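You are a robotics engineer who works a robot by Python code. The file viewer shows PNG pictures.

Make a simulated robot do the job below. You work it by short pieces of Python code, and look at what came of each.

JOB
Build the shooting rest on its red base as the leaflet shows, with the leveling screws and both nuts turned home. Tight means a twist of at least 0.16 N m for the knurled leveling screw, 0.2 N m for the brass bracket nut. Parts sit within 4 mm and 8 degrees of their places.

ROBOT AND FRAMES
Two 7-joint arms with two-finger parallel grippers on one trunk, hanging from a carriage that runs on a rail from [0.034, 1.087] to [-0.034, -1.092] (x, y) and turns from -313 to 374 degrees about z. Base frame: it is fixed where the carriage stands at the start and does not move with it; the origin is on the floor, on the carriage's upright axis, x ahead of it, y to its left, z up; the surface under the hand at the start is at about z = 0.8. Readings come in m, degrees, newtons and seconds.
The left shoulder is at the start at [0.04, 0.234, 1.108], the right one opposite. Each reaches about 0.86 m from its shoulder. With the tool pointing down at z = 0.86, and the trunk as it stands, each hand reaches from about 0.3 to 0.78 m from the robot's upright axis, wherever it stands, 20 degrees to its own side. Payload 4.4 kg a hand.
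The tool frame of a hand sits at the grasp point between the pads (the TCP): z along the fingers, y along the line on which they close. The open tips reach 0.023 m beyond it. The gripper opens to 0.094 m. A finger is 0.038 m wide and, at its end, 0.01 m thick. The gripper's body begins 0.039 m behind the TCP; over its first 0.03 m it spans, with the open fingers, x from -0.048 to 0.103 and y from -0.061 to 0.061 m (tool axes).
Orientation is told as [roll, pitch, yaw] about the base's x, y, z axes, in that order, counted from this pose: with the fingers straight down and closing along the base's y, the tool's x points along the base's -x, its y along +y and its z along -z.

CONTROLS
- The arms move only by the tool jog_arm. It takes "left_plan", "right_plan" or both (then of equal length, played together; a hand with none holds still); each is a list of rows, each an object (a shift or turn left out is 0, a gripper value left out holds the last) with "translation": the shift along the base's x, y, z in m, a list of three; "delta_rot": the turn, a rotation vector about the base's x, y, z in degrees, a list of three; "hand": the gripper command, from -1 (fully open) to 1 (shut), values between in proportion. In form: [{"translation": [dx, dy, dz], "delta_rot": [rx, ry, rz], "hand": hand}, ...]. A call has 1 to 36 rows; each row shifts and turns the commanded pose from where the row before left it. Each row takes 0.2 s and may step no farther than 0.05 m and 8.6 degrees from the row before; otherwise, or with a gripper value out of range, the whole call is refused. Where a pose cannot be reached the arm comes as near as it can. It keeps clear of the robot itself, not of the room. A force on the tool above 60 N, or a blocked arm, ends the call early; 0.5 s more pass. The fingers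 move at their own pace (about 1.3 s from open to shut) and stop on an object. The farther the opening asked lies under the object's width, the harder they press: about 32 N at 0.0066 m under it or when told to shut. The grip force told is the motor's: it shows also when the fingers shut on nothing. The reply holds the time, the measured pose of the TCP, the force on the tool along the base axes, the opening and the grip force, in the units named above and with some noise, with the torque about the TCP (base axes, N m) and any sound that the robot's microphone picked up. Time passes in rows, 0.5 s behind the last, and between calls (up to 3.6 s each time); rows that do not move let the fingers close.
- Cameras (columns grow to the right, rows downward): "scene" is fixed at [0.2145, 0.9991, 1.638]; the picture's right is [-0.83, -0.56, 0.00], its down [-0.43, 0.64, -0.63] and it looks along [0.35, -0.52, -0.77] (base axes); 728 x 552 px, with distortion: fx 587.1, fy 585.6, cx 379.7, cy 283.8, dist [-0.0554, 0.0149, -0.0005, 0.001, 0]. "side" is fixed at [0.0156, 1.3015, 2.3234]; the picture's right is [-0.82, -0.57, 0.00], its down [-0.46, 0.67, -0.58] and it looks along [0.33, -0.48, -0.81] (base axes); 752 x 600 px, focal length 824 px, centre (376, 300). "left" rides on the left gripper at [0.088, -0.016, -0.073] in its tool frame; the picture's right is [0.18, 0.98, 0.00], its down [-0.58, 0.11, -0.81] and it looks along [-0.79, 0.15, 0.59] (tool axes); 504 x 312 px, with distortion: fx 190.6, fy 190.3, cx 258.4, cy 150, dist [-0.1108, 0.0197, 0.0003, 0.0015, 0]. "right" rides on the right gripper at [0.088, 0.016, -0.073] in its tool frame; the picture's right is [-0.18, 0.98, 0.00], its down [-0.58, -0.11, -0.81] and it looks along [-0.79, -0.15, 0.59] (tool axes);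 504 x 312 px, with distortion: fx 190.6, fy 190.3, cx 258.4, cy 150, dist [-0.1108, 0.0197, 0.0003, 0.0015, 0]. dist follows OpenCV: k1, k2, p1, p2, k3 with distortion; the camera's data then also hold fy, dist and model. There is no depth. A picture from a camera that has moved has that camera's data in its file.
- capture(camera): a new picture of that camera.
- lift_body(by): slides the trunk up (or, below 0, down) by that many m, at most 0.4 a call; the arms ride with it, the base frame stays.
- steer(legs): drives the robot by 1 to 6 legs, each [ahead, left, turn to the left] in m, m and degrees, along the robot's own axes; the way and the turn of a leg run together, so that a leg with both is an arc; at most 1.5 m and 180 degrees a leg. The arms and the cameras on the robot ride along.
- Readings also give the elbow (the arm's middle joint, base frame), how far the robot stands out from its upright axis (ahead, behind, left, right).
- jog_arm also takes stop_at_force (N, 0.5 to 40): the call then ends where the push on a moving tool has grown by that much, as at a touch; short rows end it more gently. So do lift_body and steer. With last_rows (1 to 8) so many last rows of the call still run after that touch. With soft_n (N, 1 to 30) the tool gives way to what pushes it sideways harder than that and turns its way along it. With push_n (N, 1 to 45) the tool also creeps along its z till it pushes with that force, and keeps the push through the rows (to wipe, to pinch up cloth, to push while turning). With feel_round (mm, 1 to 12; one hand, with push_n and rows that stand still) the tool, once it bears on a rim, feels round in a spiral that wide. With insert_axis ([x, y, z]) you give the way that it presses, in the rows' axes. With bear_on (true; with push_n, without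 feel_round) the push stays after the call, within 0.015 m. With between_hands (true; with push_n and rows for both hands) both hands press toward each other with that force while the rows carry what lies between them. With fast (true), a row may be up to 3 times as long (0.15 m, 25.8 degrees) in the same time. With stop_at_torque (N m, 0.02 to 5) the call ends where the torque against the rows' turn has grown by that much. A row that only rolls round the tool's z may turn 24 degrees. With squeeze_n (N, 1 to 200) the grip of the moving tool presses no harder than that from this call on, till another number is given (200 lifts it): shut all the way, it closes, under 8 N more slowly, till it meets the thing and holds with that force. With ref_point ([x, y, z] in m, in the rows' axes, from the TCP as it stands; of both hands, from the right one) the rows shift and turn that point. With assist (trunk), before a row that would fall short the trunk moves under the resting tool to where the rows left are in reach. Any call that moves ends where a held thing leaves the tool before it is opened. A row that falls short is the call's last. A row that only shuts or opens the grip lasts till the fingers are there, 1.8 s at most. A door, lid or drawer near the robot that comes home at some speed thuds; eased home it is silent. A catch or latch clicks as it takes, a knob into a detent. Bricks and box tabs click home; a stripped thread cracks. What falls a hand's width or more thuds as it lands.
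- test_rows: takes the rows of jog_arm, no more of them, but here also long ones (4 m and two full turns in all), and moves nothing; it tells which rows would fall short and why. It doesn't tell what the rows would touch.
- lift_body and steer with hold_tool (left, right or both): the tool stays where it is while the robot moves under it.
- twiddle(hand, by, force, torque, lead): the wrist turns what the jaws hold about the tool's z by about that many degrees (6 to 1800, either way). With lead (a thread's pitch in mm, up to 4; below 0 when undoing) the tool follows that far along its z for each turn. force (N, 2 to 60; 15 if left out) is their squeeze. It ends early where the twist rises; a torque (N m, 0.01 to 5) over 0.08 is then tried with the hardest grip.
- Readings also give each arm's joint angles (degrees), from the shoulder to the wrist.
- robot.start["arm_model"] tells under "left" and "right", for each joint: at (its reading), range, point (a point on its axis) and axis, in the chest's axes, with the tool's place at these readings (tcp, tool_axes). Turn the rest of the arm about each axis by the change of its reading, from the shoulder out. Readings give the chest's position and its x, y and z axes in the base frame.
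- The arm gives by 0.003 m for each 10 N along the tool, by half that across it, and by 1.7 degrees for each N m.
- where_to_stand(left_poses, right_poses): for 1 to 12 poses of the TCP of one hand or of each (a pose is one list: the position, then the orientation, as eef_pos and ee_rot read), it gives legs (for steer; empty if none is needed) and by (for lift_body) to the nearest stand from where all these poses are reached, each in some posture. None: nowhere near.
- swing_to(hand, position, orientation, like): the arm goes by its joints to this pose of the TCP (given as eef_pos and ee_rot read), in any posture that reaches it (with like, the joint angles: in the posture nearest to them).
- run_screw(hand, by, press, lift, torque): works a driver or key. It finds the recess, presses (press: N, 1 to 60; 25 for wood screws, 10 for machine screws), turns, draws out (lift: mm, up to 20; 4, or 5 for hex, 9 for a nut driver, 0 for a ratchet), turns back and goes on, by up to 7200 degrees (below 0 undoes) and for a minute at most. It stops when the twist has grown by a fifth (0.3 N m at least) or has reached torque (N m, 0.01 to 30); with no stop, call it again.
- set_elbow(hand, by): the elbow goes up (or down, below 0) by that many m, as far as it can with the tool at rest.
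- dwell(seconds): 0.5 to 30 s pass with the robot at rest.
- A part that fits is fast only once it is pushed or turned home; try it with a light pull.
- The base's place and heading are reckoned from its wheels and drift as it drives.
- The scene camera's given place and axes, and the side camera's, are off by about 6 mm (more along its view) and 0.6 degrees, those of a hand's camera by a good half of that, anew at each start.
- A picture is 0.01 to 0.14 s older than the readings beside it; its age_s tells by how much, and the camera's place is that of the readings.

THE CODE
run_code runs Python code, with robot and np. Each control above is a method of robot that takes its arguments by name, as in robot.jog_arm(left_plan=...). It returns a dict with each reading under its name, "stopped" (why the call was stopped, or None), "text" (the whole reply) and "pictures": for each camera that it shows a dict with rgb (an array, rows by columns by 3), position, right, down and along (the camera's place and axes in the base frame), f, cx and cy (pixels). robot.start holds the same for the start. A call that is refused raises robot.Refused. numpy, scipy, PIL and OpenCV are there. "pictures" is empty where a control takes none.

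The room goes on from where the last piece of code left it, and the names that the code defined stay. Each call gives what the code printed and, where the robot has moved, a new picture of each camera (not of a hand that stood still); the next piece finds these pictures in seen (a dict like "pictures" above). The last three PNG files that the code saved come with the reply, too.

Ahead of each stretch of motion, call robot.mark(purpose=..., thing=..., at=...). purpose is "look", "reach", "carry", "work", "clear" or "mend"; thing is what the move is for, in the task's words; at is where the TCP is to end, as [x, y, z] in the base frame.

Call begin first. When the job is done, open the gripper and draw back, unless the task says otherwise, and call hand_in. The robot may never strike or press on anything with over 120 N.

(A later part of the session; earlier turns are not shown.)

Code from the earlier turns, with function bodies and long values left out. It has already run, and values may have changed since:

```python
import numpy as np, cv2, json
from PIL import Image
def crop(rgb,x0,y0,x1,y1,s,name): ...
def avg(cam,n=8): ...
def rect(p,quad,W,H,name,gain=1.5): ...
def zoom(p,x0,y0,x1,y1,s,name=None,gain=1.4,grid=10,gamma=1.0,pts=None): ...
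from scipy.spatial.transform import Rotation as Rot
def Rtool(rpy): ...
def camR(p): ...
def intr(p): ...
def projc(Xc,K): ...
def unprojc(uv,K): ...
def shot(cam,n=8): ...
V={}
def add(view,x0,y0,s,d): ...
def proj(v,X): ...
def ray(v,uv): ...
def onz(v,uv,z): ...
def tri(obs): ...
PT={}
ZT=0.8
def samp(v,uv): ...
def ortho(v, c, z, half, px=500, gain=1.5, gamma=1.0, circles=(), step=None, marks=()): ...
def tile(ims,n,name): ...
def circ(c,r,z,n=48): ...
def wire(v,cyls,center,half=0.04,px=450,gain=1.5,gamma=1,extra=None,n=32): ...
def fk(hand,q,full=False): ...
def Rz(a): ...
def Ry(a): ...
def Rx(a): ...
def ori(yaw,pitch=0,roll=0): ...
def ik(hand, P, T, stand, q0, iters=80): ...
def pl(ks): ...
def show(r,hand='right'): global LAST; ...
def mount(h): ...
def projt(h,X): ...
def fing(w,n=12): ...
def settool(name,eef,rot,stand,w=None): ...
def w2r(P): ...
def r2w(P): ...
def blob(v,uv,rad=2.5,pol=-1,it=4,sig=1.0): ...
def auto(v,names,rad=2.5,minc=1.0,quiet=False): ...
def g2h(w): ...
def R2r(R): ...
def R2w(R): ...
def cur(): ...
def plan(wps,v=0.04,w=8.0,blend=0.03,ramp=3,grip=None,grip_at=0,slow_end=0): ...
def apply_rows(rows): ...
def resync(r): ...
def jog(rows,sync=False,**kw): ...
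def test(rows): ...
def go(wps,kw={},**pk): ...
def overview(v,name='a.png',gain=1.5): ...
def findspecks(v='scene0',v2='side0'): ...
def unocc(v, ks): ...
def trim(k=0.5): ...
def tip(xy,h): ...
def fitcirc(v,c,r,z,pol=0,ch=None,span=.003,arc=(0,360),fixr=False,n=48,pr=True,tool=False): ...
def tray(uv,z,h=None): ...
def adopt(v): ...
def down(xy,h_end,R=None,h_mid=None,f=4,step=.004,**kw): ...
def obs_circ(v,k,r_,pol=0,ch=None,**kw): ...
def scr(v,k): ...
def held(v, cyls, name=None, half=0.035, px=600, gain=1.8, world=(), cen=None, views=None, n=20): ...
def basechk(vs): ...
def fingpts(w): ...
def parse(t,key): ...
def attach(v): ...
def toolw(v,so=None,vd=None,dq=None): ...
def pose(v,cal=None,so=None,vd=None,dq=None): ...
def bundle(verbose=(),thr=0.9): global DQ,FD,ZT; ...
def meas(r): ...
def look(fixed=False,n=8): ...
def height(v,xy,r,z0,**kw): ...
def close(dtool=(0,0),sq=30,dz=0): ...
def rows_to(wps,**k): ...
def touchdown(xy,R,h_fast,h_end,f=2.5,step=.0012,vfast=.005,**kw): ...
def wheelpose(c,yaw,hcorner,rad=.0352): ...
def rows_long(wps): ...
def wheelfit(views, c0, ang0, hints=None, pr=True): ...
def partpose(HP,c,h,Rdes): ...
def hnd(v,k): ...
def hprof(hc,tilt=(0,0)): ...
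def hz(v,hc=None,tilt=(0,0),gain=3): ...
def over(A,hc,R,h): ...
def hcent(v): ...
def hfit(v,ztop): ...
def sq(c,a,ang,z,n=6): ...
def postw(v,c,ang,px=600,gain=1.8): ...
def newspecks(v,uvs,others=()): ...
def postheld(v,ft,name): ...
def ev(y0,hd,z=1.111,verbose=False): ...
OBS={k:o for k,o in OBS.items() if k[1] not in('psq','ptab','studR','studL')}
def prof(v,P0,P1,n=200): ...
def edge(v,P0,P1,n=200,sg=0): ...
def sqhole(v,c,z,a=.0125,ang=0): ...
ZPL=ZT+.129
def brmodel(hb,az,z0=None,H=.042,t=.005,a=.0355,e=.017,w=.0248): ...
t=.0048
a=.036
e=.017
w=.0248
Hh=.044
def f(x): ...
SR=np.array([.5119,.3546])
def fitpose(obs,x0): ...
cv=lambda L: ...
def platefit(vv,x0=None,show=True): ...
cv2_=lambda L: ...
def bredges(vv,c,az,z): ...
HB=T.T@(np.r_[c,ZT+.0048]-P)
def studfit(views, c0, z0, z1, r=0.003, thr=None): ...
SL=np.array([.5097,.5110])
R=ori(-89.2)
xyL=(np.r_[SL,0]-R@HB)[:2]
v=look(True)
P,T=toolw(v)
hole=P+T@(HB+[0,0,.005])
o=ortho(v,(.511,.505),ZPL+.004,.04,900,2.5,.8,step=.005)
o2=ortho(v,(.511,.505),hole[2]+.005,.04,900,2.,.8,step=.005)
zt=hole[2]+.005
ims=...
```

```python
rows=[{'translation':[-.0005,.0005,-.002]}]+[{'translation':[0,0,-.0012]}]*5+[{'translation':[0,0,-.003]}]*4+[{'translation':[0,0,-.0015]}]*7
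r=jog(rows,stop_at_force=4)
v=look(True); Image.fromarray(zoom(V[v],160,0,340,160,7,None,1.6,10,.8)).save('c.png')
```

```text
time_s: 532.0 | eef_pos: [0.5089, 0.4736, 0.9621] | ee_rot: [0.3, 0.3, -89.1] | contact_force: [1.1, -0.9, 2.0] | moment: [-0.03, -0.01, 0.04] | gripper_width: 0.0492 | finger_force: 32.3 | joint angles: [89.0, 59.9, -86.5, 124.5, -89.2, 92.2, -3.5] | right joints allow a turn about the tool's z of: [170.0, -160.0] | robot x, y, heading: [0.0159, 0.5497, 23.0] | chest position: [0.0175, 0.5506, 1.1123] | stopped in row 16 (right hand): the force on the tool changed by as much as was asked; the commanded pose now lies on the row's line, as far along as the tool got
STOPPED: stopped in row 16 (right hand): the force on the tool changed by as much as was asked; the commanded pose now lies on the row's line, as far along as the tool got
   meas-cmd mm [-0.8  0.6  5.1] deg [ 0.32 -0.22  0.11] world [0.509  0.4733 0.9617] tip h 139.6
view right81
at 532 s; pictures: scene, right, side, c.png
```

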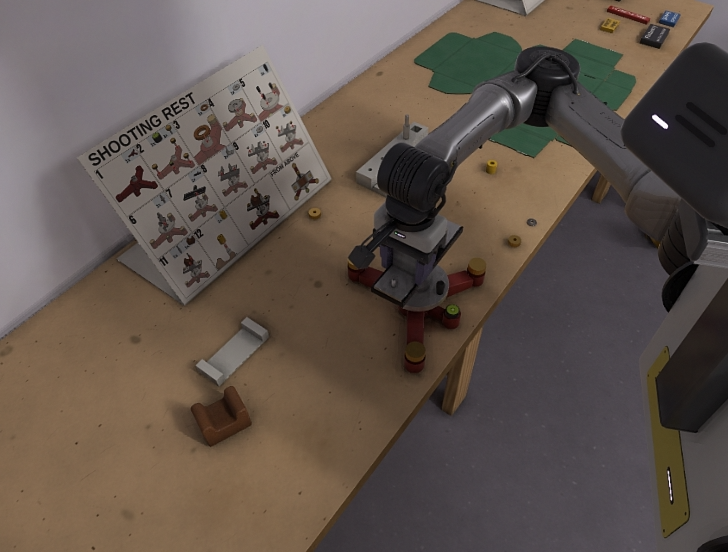

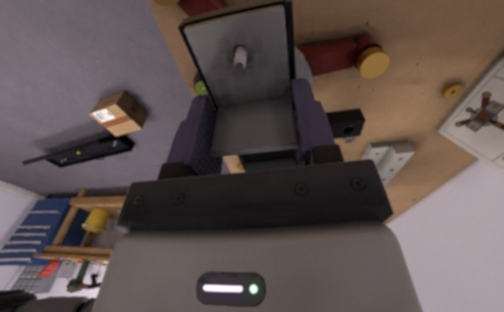

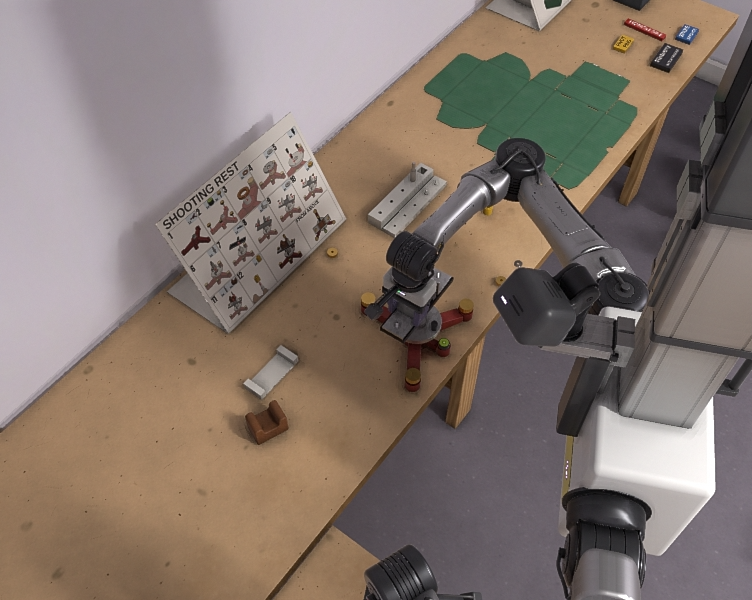

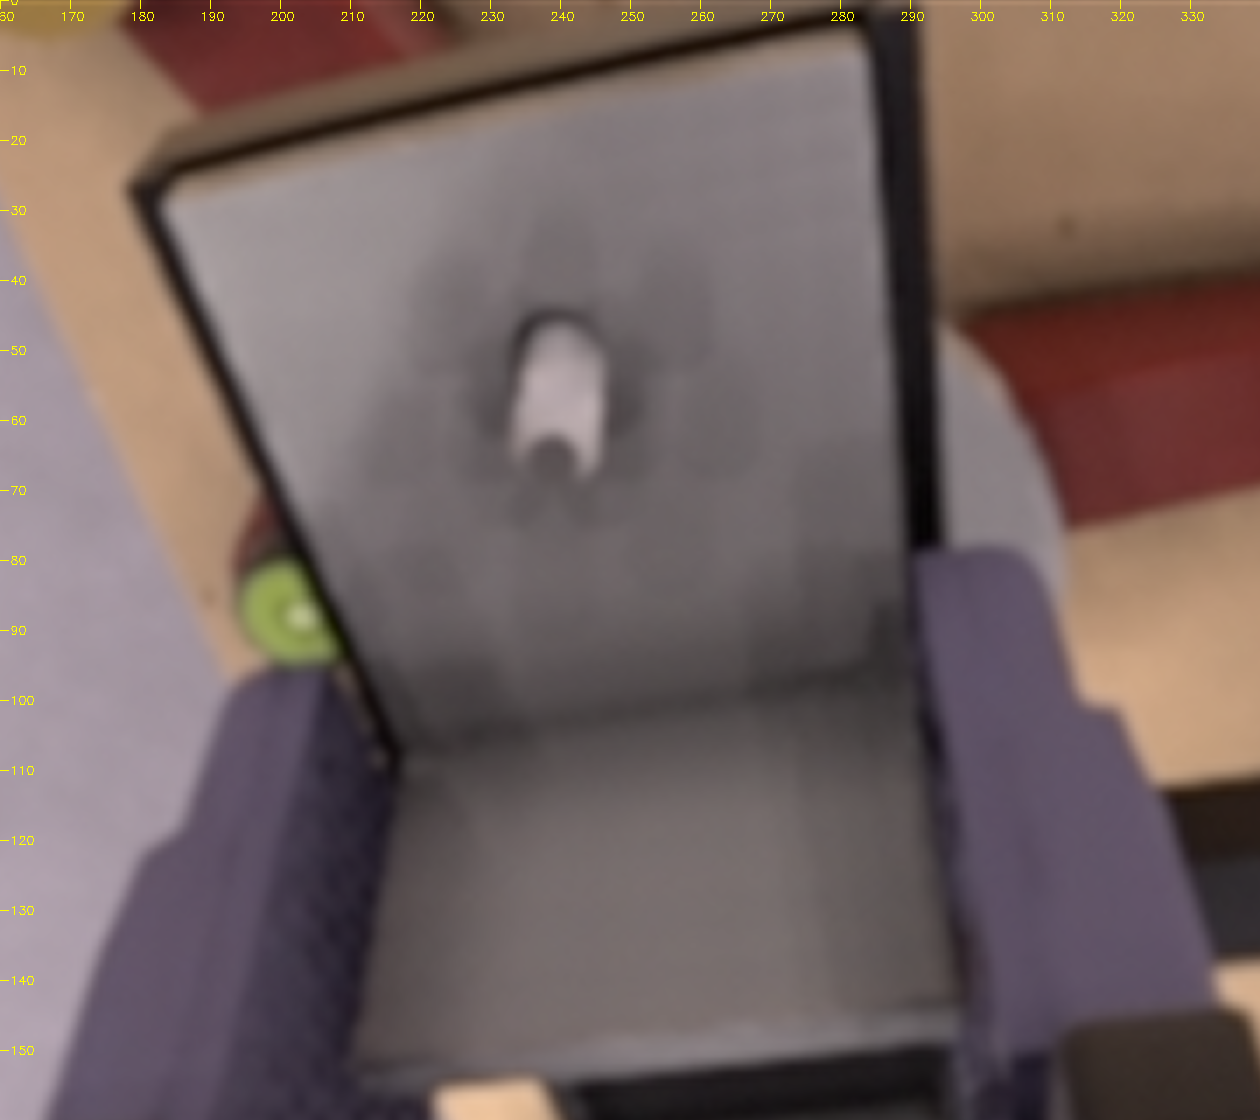

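```python
auto(v,['t4','t32','t29','h1','h2','l1','l2','t28'],2.5,.8); bundle(())
P,T=toolw(v); hole=P+T@HB; print(hole,(hole[2]-ZT)*1e3)
for d in (.010,.012,.014,.016): print(d,proj(v,hole+[0,0,d])+.5)
o=ortho(v,(.510,.495),hole[2]-.001,.04,900,2.2,.7,step=.005); o2=ortho('scene81',(.510,.495),hole[2]-.001,.04,900,2.2,.7,step=.005)
Image.fromarray(np.hstack([o,o2])).save('b.png')
```

```text
right81 t4(3.9,0.7) t32(2.3,0.6) t29(1.6,0.7) h1(11.4,0.6) h2(10.8,0.5) l1(8.8,0.5)
  res right79 t6 [-1.18 -1.14]
ZT 0.7991 cost 451.8 camR [3.1 2.8 1.9] [-0.03  0.2   0.19] DQ [-0.04 -0.03 -0.03 -0.04  0.01 -0.05  0.04]
stand [ 0.1 -0.9] 0.06 last view d right81 [ 0.3 -0.   0.3] [-0.04 -0.09 -0.03]
[0.50928674 0.5115504  0.93409255] 135.04122466762013
0.01 [238.63880559  60.08950032]
0.012 [238.38642512  62.05460475]
0.014 [238.1274625   64.07785649]
0.016 [237.86168091  66.1617176 ]
at 532 s; pictures: b.png
```

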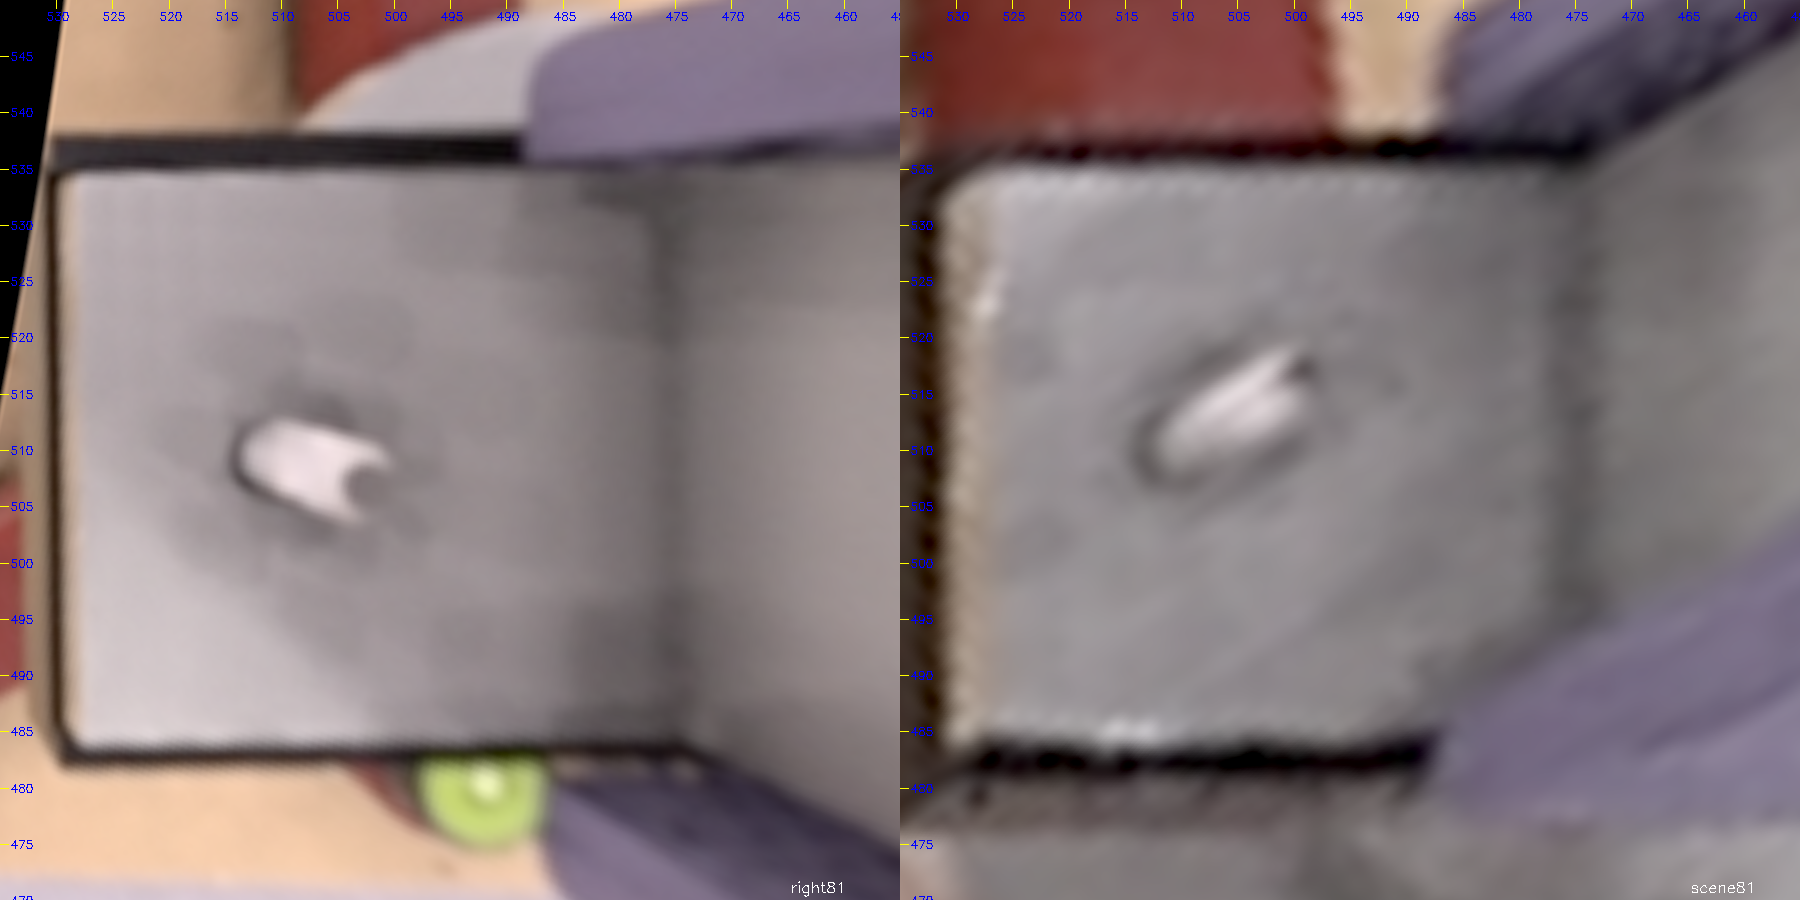

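```python
P,T=cur(); R=ori(-89); wb=PT['washB'][:2].copy()
robot.mark(purpose='clear',thing='second L bracket',at=tip(P[:2],.195).tolist())
r=jog([{'hand':g2h(.064)}]+plan([(tip(P[:2],.165),T)],v=.014,ramp=2)); v=look(True)
Image.fromarray(zoom(V[v],160,0,340,160,7,None,1.6,10,.8)).save('c.png')
```

```text
time_s: 533.6 | eef_pos: [0.5088, 0.4727, 0.988] | ee_rot: [0.3, 0.3, -89.1] | contact_force: [0.3, -0.2, -0.2] | moment: [0.04, 0.03, 0.0] | gripper_width: 0.0645 | finger_force: 0.1 | joint angles: [91.2, 59.8, -84.6, 124.2, -86.1, 94.7, -3.5] | right joints allow a turn about the tool's z of: [170.0, -160.0] | robot x, y, heading: [0.0159, 0.5497, 23.0] | chest position: [0.0175, 0.5507, 1.1124]
   meas-cmd mm [-0.1 -0.9  0.5] deg [ 0. -0. -0.] world [0.509  0.4725 0.9876] tip h 165.5
view right82
at 534 s; pictures: scene, right, side, c.png
```

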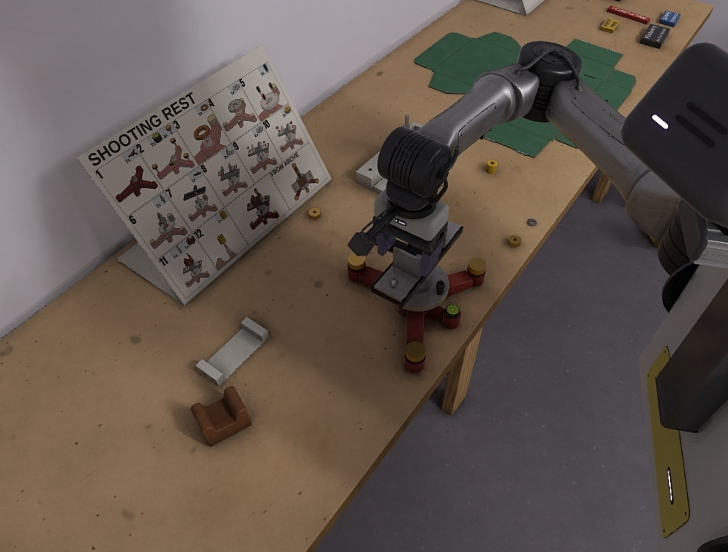

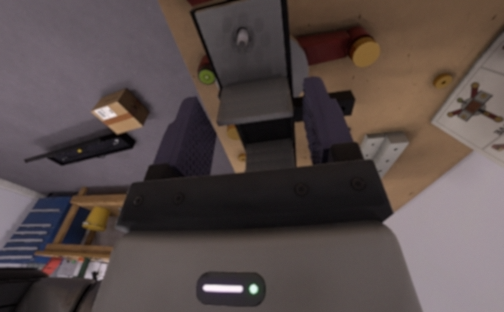

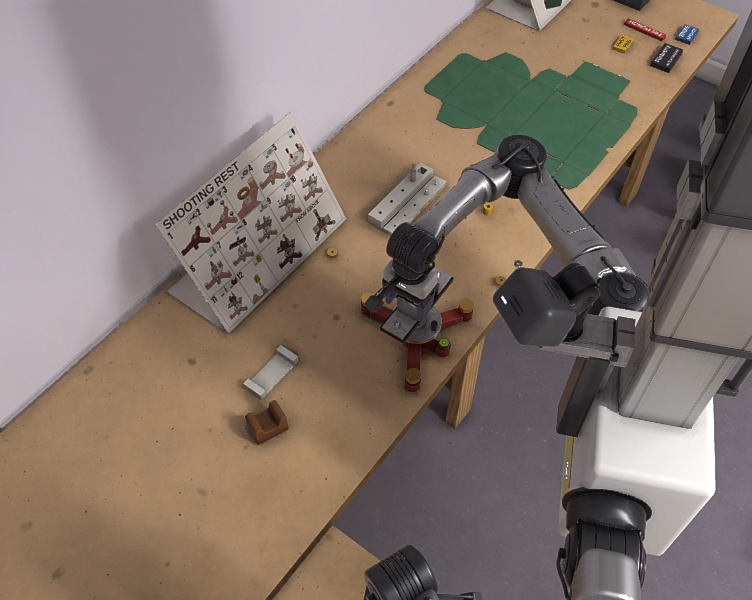

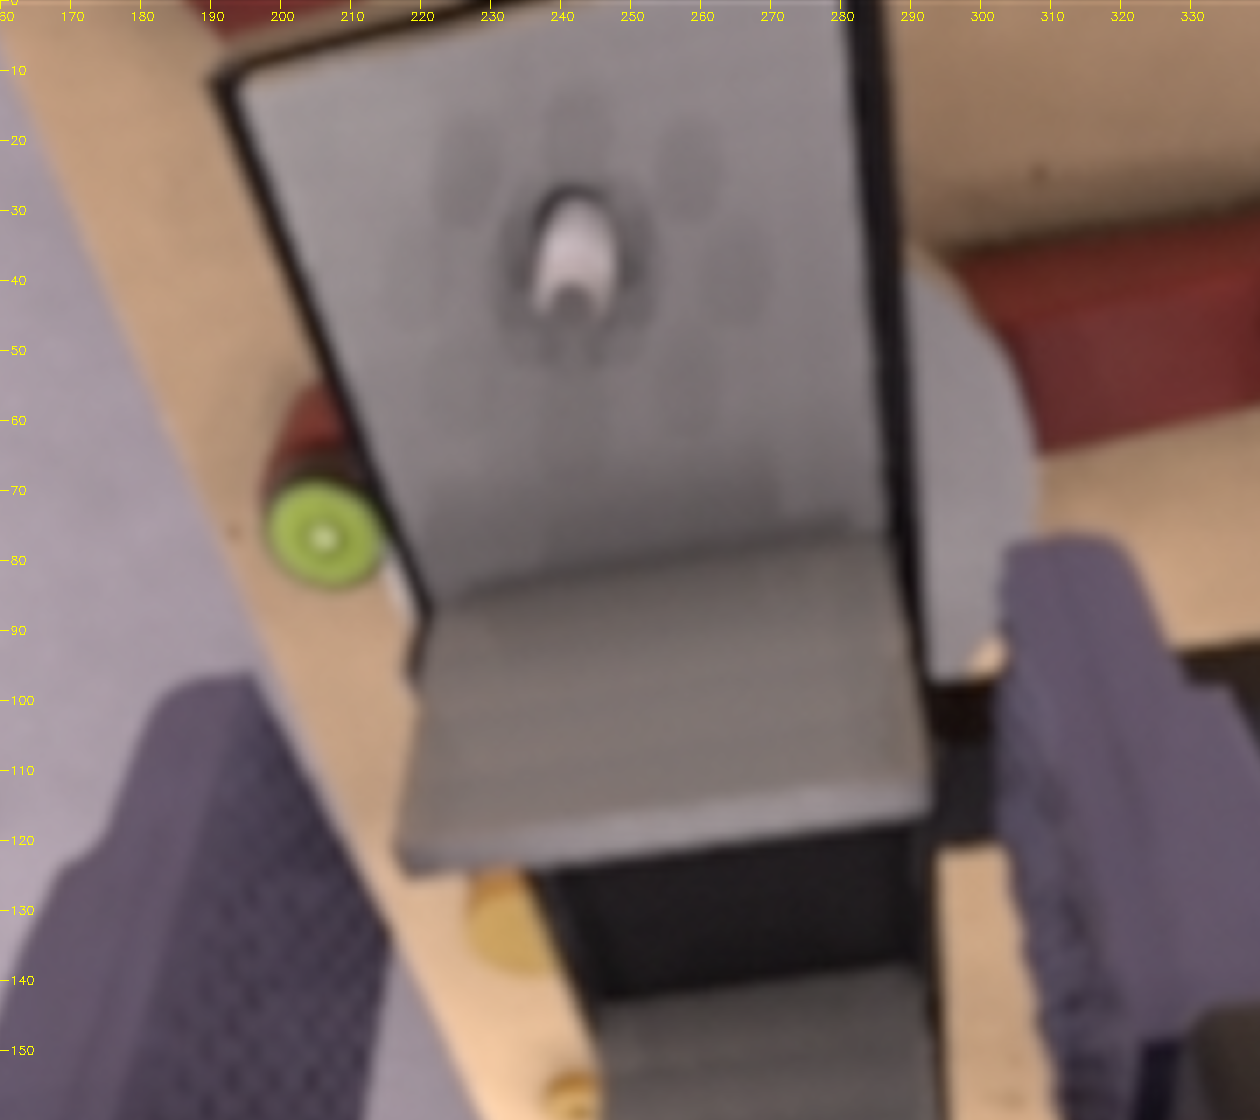

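```python
auto(v,['t4','t32','t29','h1','h2','l1','l2','t28'],2.5,.8); bundle(())
cv3=lambda L:np.array(L)/7+[160,0]-.5
# bracket frame for the left one is turned by 180 deg
Z=np.diag([-1,-1,1.])
xb2=fitpose([(v,np.array([[w,-e,t],[w,a,Hh],[w,a+t,Hh],[-w,a,Hh],[-w,a+t,Hh],[0,0,t]])@Z,cv3([[236,92],[395,850],[410,880],[930,778],[930,812],[572,225]]))],[.510,.511,ZPL,0,0,0])
def trayx(uv,x):
    A_=tray(uv,0.); B_=tray(uv,.02); return A_+(B_-A_)*(x-A_[0])/(B_[0]-A_[0])
for n,uv in dict(tip_in=[1003,545],tip_out=[1120,540],low_out=[1185,680],step_out=[1228,688],up_out=[1260,755],Ltip_in=[250,678],Ltip_out=[160,695],Llow=[100,850],Lstep=[58,880],Lup=[0,1030]).items():
    print(n,(trayx(cv3(uv),.019)*1e3).round(1))
adopt(v); P,T=cur(); R=ori(-89)
robot.mark(purpose='reach',thing='washer',at=tip(wb,.001).tolist())
rows=plan([(tip(P[:2],.20),T),(tip((.62,.30),.20),R),(tip(wb,.10),R),(tip(wb,.014),R)],v=.04,blend=[.015,.04,.03],grip=.030,grip_at=.2); print(len(rows)); r=jog(rows)
v=look(True); overview(v,'ov.png',1.3)
```

```text
right82 t4(3.9,0.6) t32(2.2,0.6) t29(1.6,0.4) h1(12.8,0.3) h2(11.1,0.4) l1(9.6,0.3) l2(5.6,0.2) t28(1.8,1.9)
  res right82 t28 [-1.37 -1.14]
ZT 0.7990 cost 466.1 camR [3.1 2.8 1.8] [-0.03  0.2   0.19] DQ [-0.04 -0.03 -0.03 -0.04  0.01 -0.05  0.04]
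stand [ 0.1 -0.9] 0.06 last view d right82 [ 0.1  0.4 -0.1] [ 0.05 -0.05  0.  ]
pos [0.5092 0.5125] h 131.0 rot [ 2.12 -0.73  1.33] res [ 0.2 -0.1 -0.1  0.1  0.3  0.6 -0.5 -0.4 -0.1  0.1  0.2 -0.2]
tip_in [19.  32.6 22.8]
tip_out [19.  41.8 21.2]
low_out [19.  42.7  3. ]
step_out [19.  45.4  1.5]
up_out [19.  45.7 -5.7]
Ltip_in [ 19.  -33.4  21.8]
Ltip_out [ 19.  -42.4  21.8]
Llow [ 19.  -42.6   2.1]
Lstep [ 19.  -45.6  -0.7]
Lup [ 19.  -45.7 -15.9]
13
time_s: 536.7 | eef_pos: [0.6572, 0.2477, 0.8359] | ee_rot: [0.1, -0.3, -88.9] | contact_force: [-0.8, -0.3, 0.2] | moment: [0.01, 0.01, -0.03] | gripper_width: 0.0302 | finger_force: 0.0 | joint angles: [73.9, 74.8, -89.2, 91.1, -94.9, 75.6, -51.3] | right joints allow a turn about the tool's z of: [220.0, -120.0] | robot x, y, heading: [0.0159, 0.5497, 23.0] | chest position: [0.0174, 0.5499, 1.1178]
   meas-cmd mm [-0.3  0.4 -0.7] deg [-0.29 -0.08  0.1 ] world [0.6576 0.2475 0.8354] tip h 13.3
view right83
at 537 s; pictures: scene, right, side, ov.png
```

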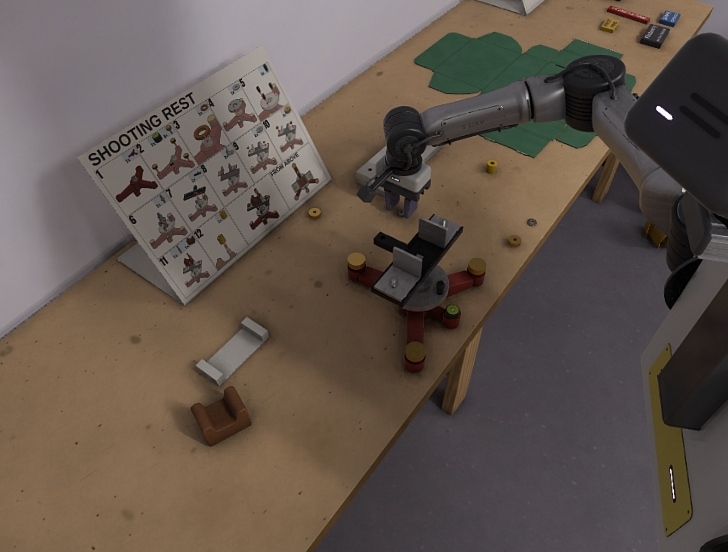

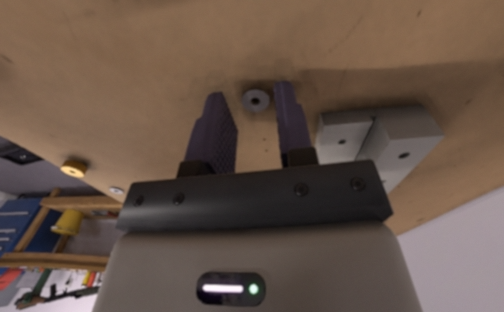

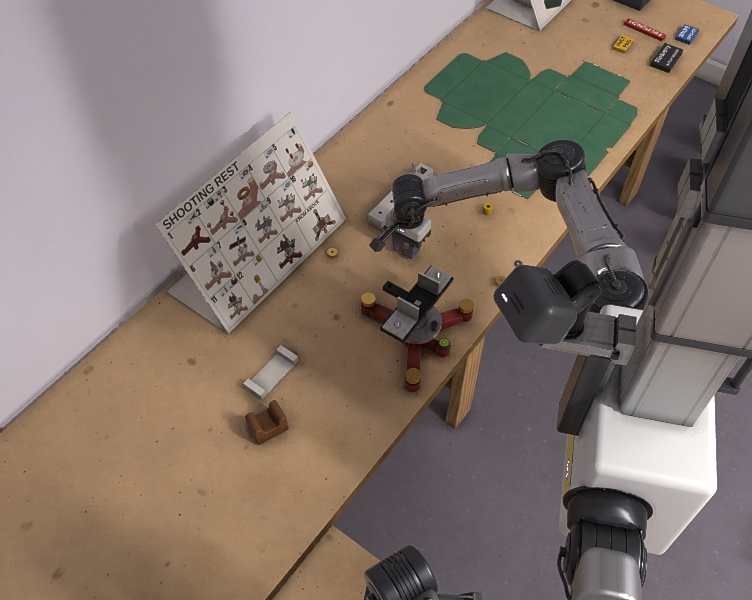

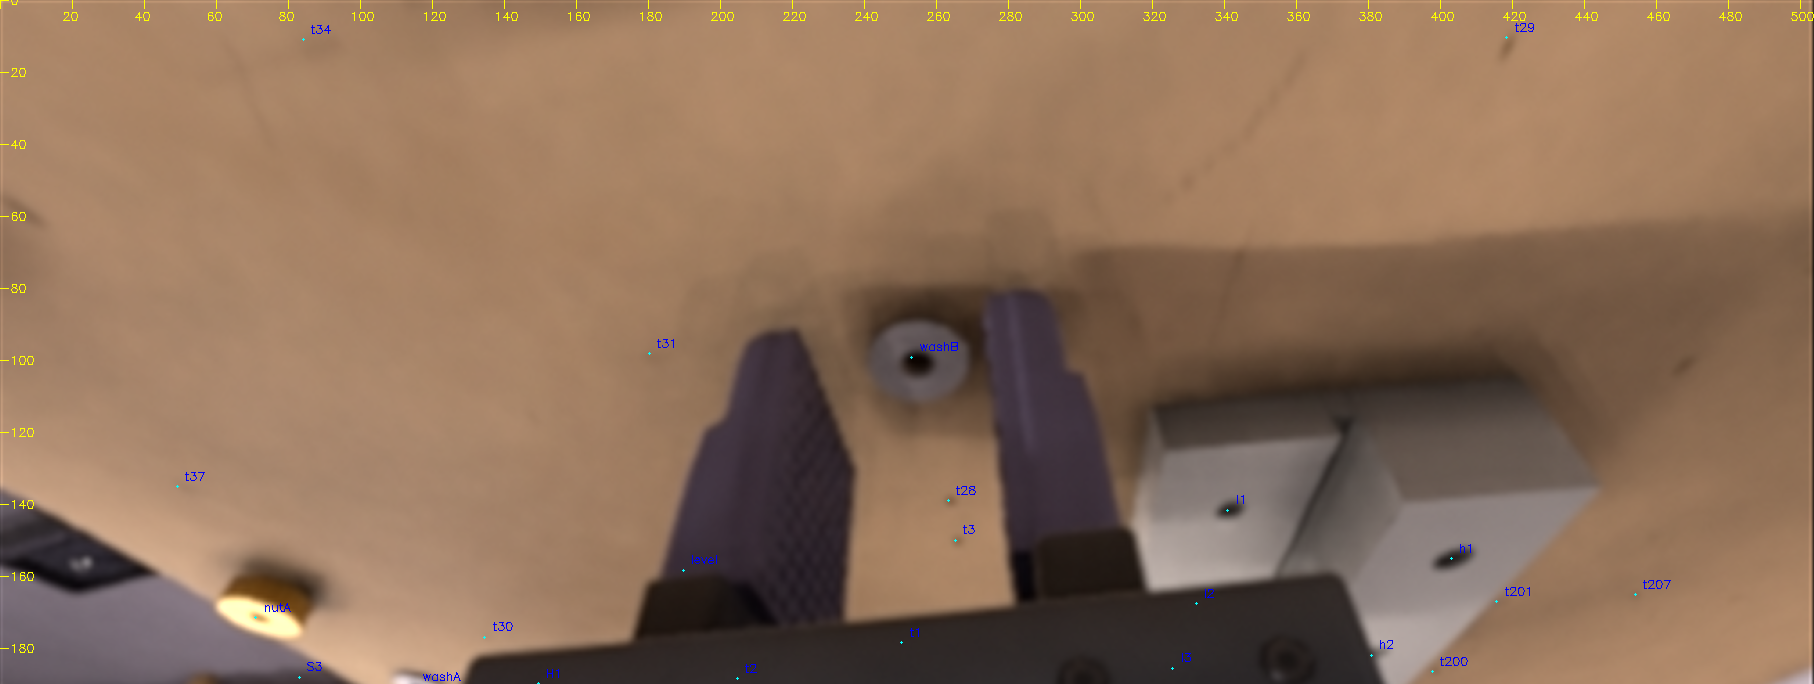

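```python
OBS.pop(('right82','t28'),None)
for k_ in [k_ for k_ in OBS if k_[1]=='washB' and k_[0] in('right61','right62')]: OBS.pop(k_)
auto(v,['t28','t3','t37','t31','l1','h1','t34'],3,.8)
obs_circ(v,'washB',.009,span=.0025,ch=(-1,0,1.3),pol=-1); print(fitcirc(v,PT['washB'],.0032,PT['washB'][2],span=.002,pol=1))
bundle(('washB',))
Image.fromarray(np.hstack([wire(vv,[(PT['washB'][:2],.009,ZT,PT['washB'][2]),(PT['washB'][:2],.0032,None,PT['washB'][2])],PT['washB'],.018,600,1.8,1,None,20) for vv in (v,'scene57','right57')])).save('a.png')
```

```text
right83 t28(6.0,0.7) t3(5.5,0.8) t37(1.8,2.1) t31(1.7,1.6) l1(19.7,0.7) h1(19.5,0.4)
right83 circle [0.659  0.2454] r 10.04 mad 0.10
right83 circle [0.6588 0.2451] r 2.92 mad 0.05
(array([0.65879485, 0.24510002]), np.float64(0.0029211338465434393))
ZT 0.7991 cost 462.2 camR [3.1 2.8 1.8] [-0.03  0.2   0.19] DQ [-0.04 -0.03 -0.03 -0.04  0.01 -0.05  0.04]
stand [ 0.  -0.7] 0.05 last view d right83 [-0.5  0.8  0.3] [-0.03  0.02 -0.1 ]
washB [0.6582 0.2467 0.8013] h=2.3
Traceback (most recent call last):
  File "code141", line 6, in <module>
    Image.fromarray(np.hstack([wire(vv,[(PT['washB'][:2],.009,ZT,PT['washB'][2]),(PT['washB'][:2],.0032,None,PT['washB'][2])],PT['washB'],.018,600,1.8,1,None,20) for vv in (v,'scene57','right57')])).save('a.png')
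                    ~~~~~~~~~^^^^^^^^^^^^^^^^^^^^^^^^^^^^^^^^^^^^^^^^^^^^^^^^^^^^^^^^^^^^^^^^^^^^^^^^^^^^^^^^^^^^^^^^^^^^^^^^^^^^^^^^^^^^^^^^^^^^^^^^^^^^^^^^^^^^^^^^^^^^^^^^^^^^^^^^^^^^^^^^^^^^^^^^
ValueError: all the input array dimensions except for the concatenation axis must match exactly, but along dimension 0, the array at index 0 has size 599 and the array at index 2 has size 600
at 537 s; pictures: none, as the robot has not moved
```

```python
print([k_ for k_ in OBS if k_[1]=='washB'])
c,rr=fitcirc(v,PT['washB'],.0095,ZT+.0023,span=.0025,ch=(-1,0,1.3),pol=-1); c_,r_=fitcirc(v,PT['washB'],.0032,ZT+.0023,span=.002,pol=1)
tile([wire(vv,[(c,rr,ZT,ZT+.0023),(c,.0032,None,ZT+.0023)],PT['washB'],.018,600,1.8,1,None,20) for vv in (v,'scene57','right57')],3,'a.png')
```

```text
[('scene0', 'washB'), ('side0', 'washB'), ('right0', 'washB'), ('left0', 'washB'), ('right2', 'washB'), ('right24', 'washB'), ('right25', 'washB'), ('right27', 'washB'), ('right83', 'washB')]
right83 circle [0.6583 0.2463] r 10.05 mad 0.10
right83 circle [0.6582 0.246 ] r 2.92 mad 0.05
at 537 s; pictures: a.png
```

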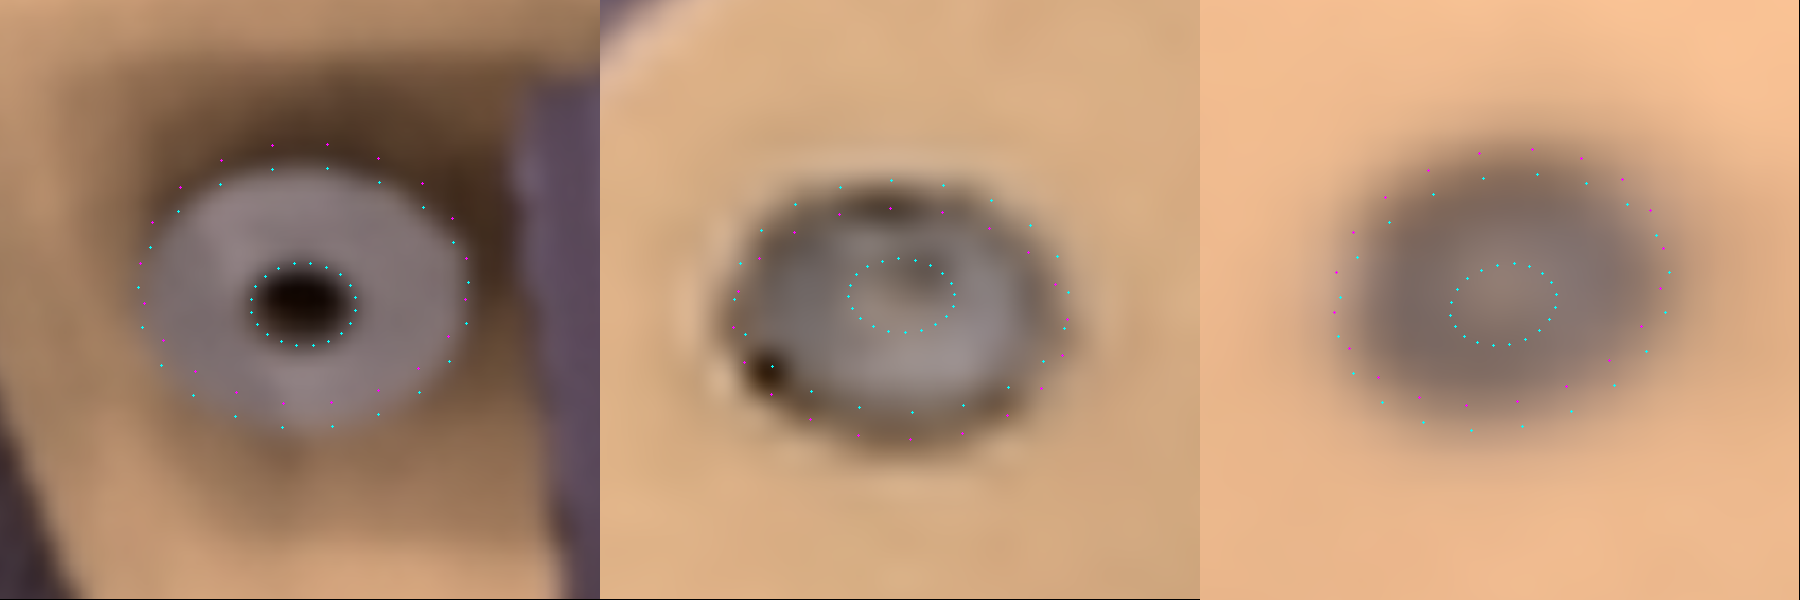

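```python
adopt(v); R=ori(-89); xy=np.array([.6583,.2466])+.0004*R[:2,1]
r=touchdown(xy,R,.004,-.002,f=2.5,step=.001,vfast=.004)
r=close(sq=20,dz=0.0); v=look(True)
P,T=toolw(v); print(P,(P[2]-.023-ZT)*1e3)
zt=P[2]-(ZT+.0028)
c,rr=fitcirc(v,(0,-.0005),.01,zt,span=.0025,ch=(-1,0,1.3),pol=-1,tool=True,arc=(-50,50),fixr=True); c_,r_=fitcirc(v,(0,-.0005),.0032,zt,span=.002,pol=1,tool=True)
held(v,[(*c_,.01,zt),(*c_,.0032,zt)],'a.png',half=.025,px=600,gain=2.2)
```

```text
time_s: 538.8 | eef_pos: [0.6588, 0.2473, 0.8231] | ee_rot: [-0.3, 0.0, -89.0] | contact_force: [0.1, 0.7, 2.4] | moment: [-0.04, -0.12, 0.03] | gripper_width: 0.0303 | finger_force: 0.4 | joint angles: [72.5, 74.3, -89.4, 89.8, -94.6, 73.9, -52.0] | right joints allow a turn about the tool's z of: [220.0, -120.0] | robot x, y, heading: [0.0159, 0.5496, 23.0] | chest position: [0.0176, 0.5498, 1.1178]
   meas-cmd mm [0.3 0.6 2.5] deg [-0.    0.33  0.  ] world [0.659  0.2472 0.8225] tip h 0.5
time_s: 540.2 | eef_pos: [0.6598, 0.2474, 0.8231] | ee_rot: [-0.1, 0.0, -89.0] | contact_force: [-0.7, 0.2, 3.7] | mean force: [-0.25, 0.77, 2.66] | moment: [0.01, 0.03, 0.0] | gripper_width: 0.0178 | finger_force: 19.3 | joint angles: [72.4, 74.4, -89.4, 90.0, -94.8, 73.7, -51.9] | right joints allow a turn about the tool's z of: [220.0, -120.0] | robot x, y, heading: [0.0159, 0.5497, 23.0] | chest position: [0.0175, 0.5498, 1.1178]
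   meas-cmd mm [1.3 0.7 2.5] deg [0.   0.13 0.  ] world [0.66   0.2473 0.8225] tip h 0.5
view right84
[0.65904119 0.24647538 0.82195711] -0.09765103527759056
right84 circle [ 0.0018 -0.0003] r 10.00 mad 0.16
right84 circle [ 0.0016 -0.0001] r 2.97 mad 0.10
at 540 s; pictures: scene, right, side, a.png
```

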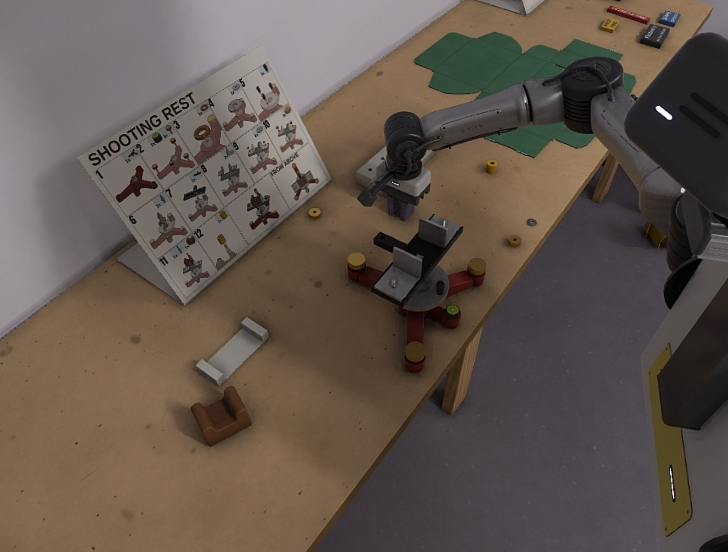

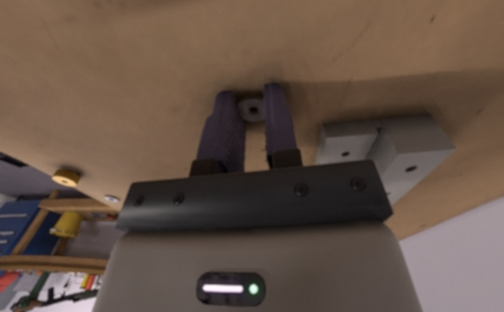

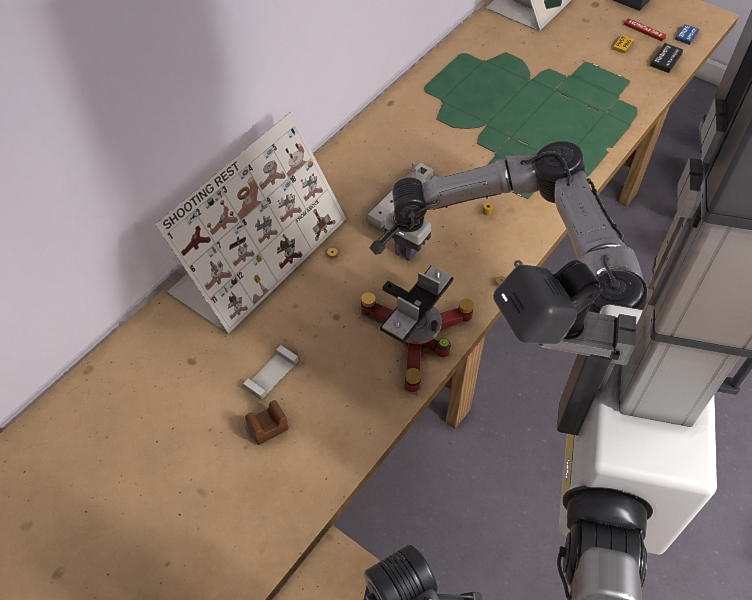

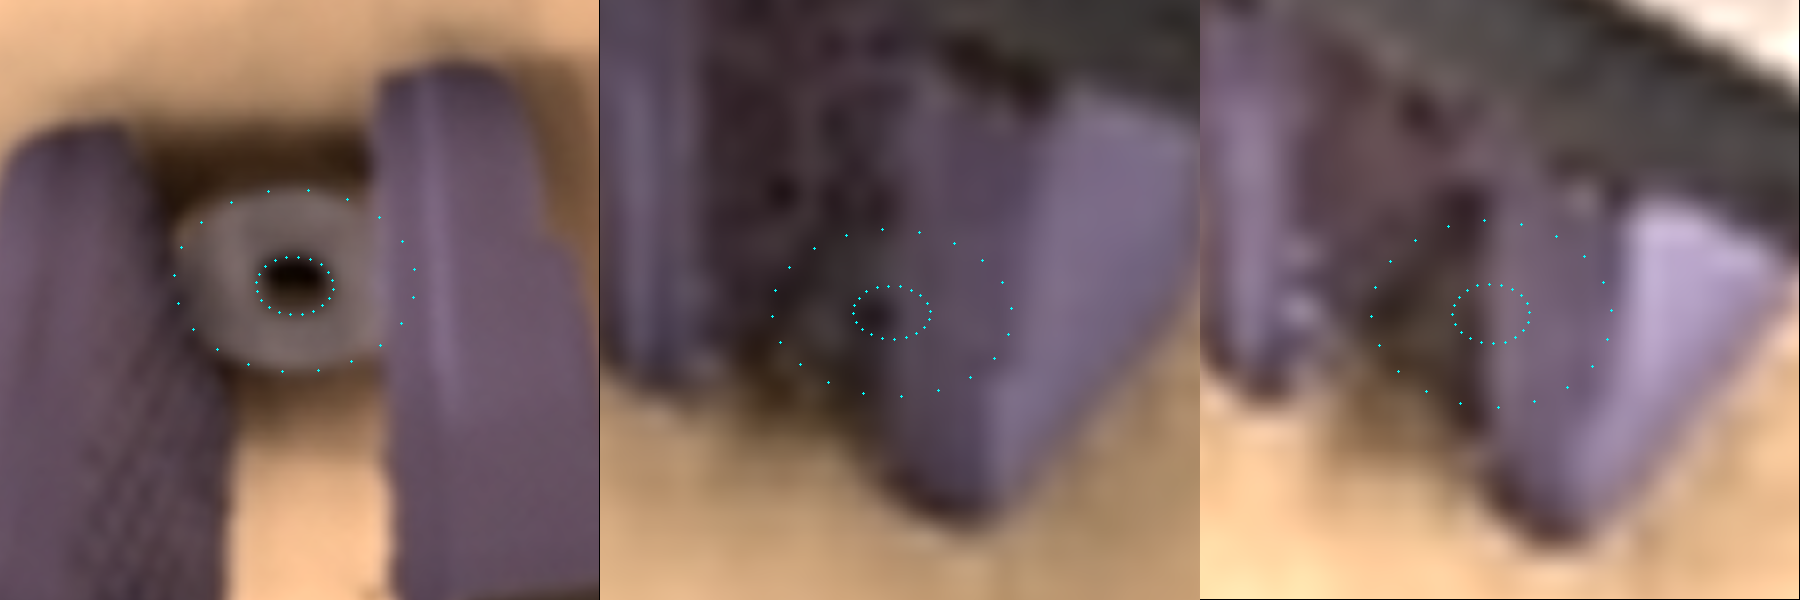

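```python
auto(v,['t28','t3','t37','t31','l1','h1','t29'],3,.8); bundle(())
P,T=toolw(v); print(P,(P[2]-.023-ZT)*1e3)
for hh in (.002,.003):
    c_,r_=fitcirc(v,(.659,.2468),.0032,ZT+hh,span=.002,pol=1); print(T.T@(np.r_[c_,ZT+hh]-P))
# studs now
ims=[ortho(vv,SL,ZPL+.021,.015,440,1.8,.9,step=.005,circles=[(*SL,.003)]) for vv in ('right82','scene83','side83')]+[ortho('right82',SL,ZPL+.005,.015,440,1.8,.9,step=.005,circles=[(*SL,.003)])]
ims+=[ortho(vv,SR,ZPL+.020,.015,440,1.3,.9,step=.005,circles=[(*SR,.003)]) for vv in ('right76','scene83','side83')]+[ortho('scene83',SR,ZPL+.005,.015,440,1.3,.9,step=.005,circles=[(*SR,.003)])]
tile(ims,4,'a.png')
```

```text
right84 t37(1.7,0.6) t31(2.0,0.3) l1(15.8,1.0) h1(18.0,0.8) t29(5.2,0.7)
ZT 0.7990 cost 467.6 camR [3.1 2.8 1.8] [-0.02  0.2   0.19] DQ [-0.04 -0.03 -0.03 -0.03  0.   -0.05  0.04]
stand [ 0.1 -0.7] 0.05 last view d right84 [-0.3 -0.2 -0. ] [-0.04 -0.1   0.02]
[0.65876226 0.2462198  0.82193774] -0.09299786740413207
right84 circle [0.6584 0.2471] r 2.99 mad 0.11
[ 0.0009463  -0.00030726  0.02090527]
right84 circle [0.6586 0.248 ] r 2.96 mad 0.10
[ 0.00182298 -0.00011018  0.01990383]
at 540 s; pictures: a.png
```

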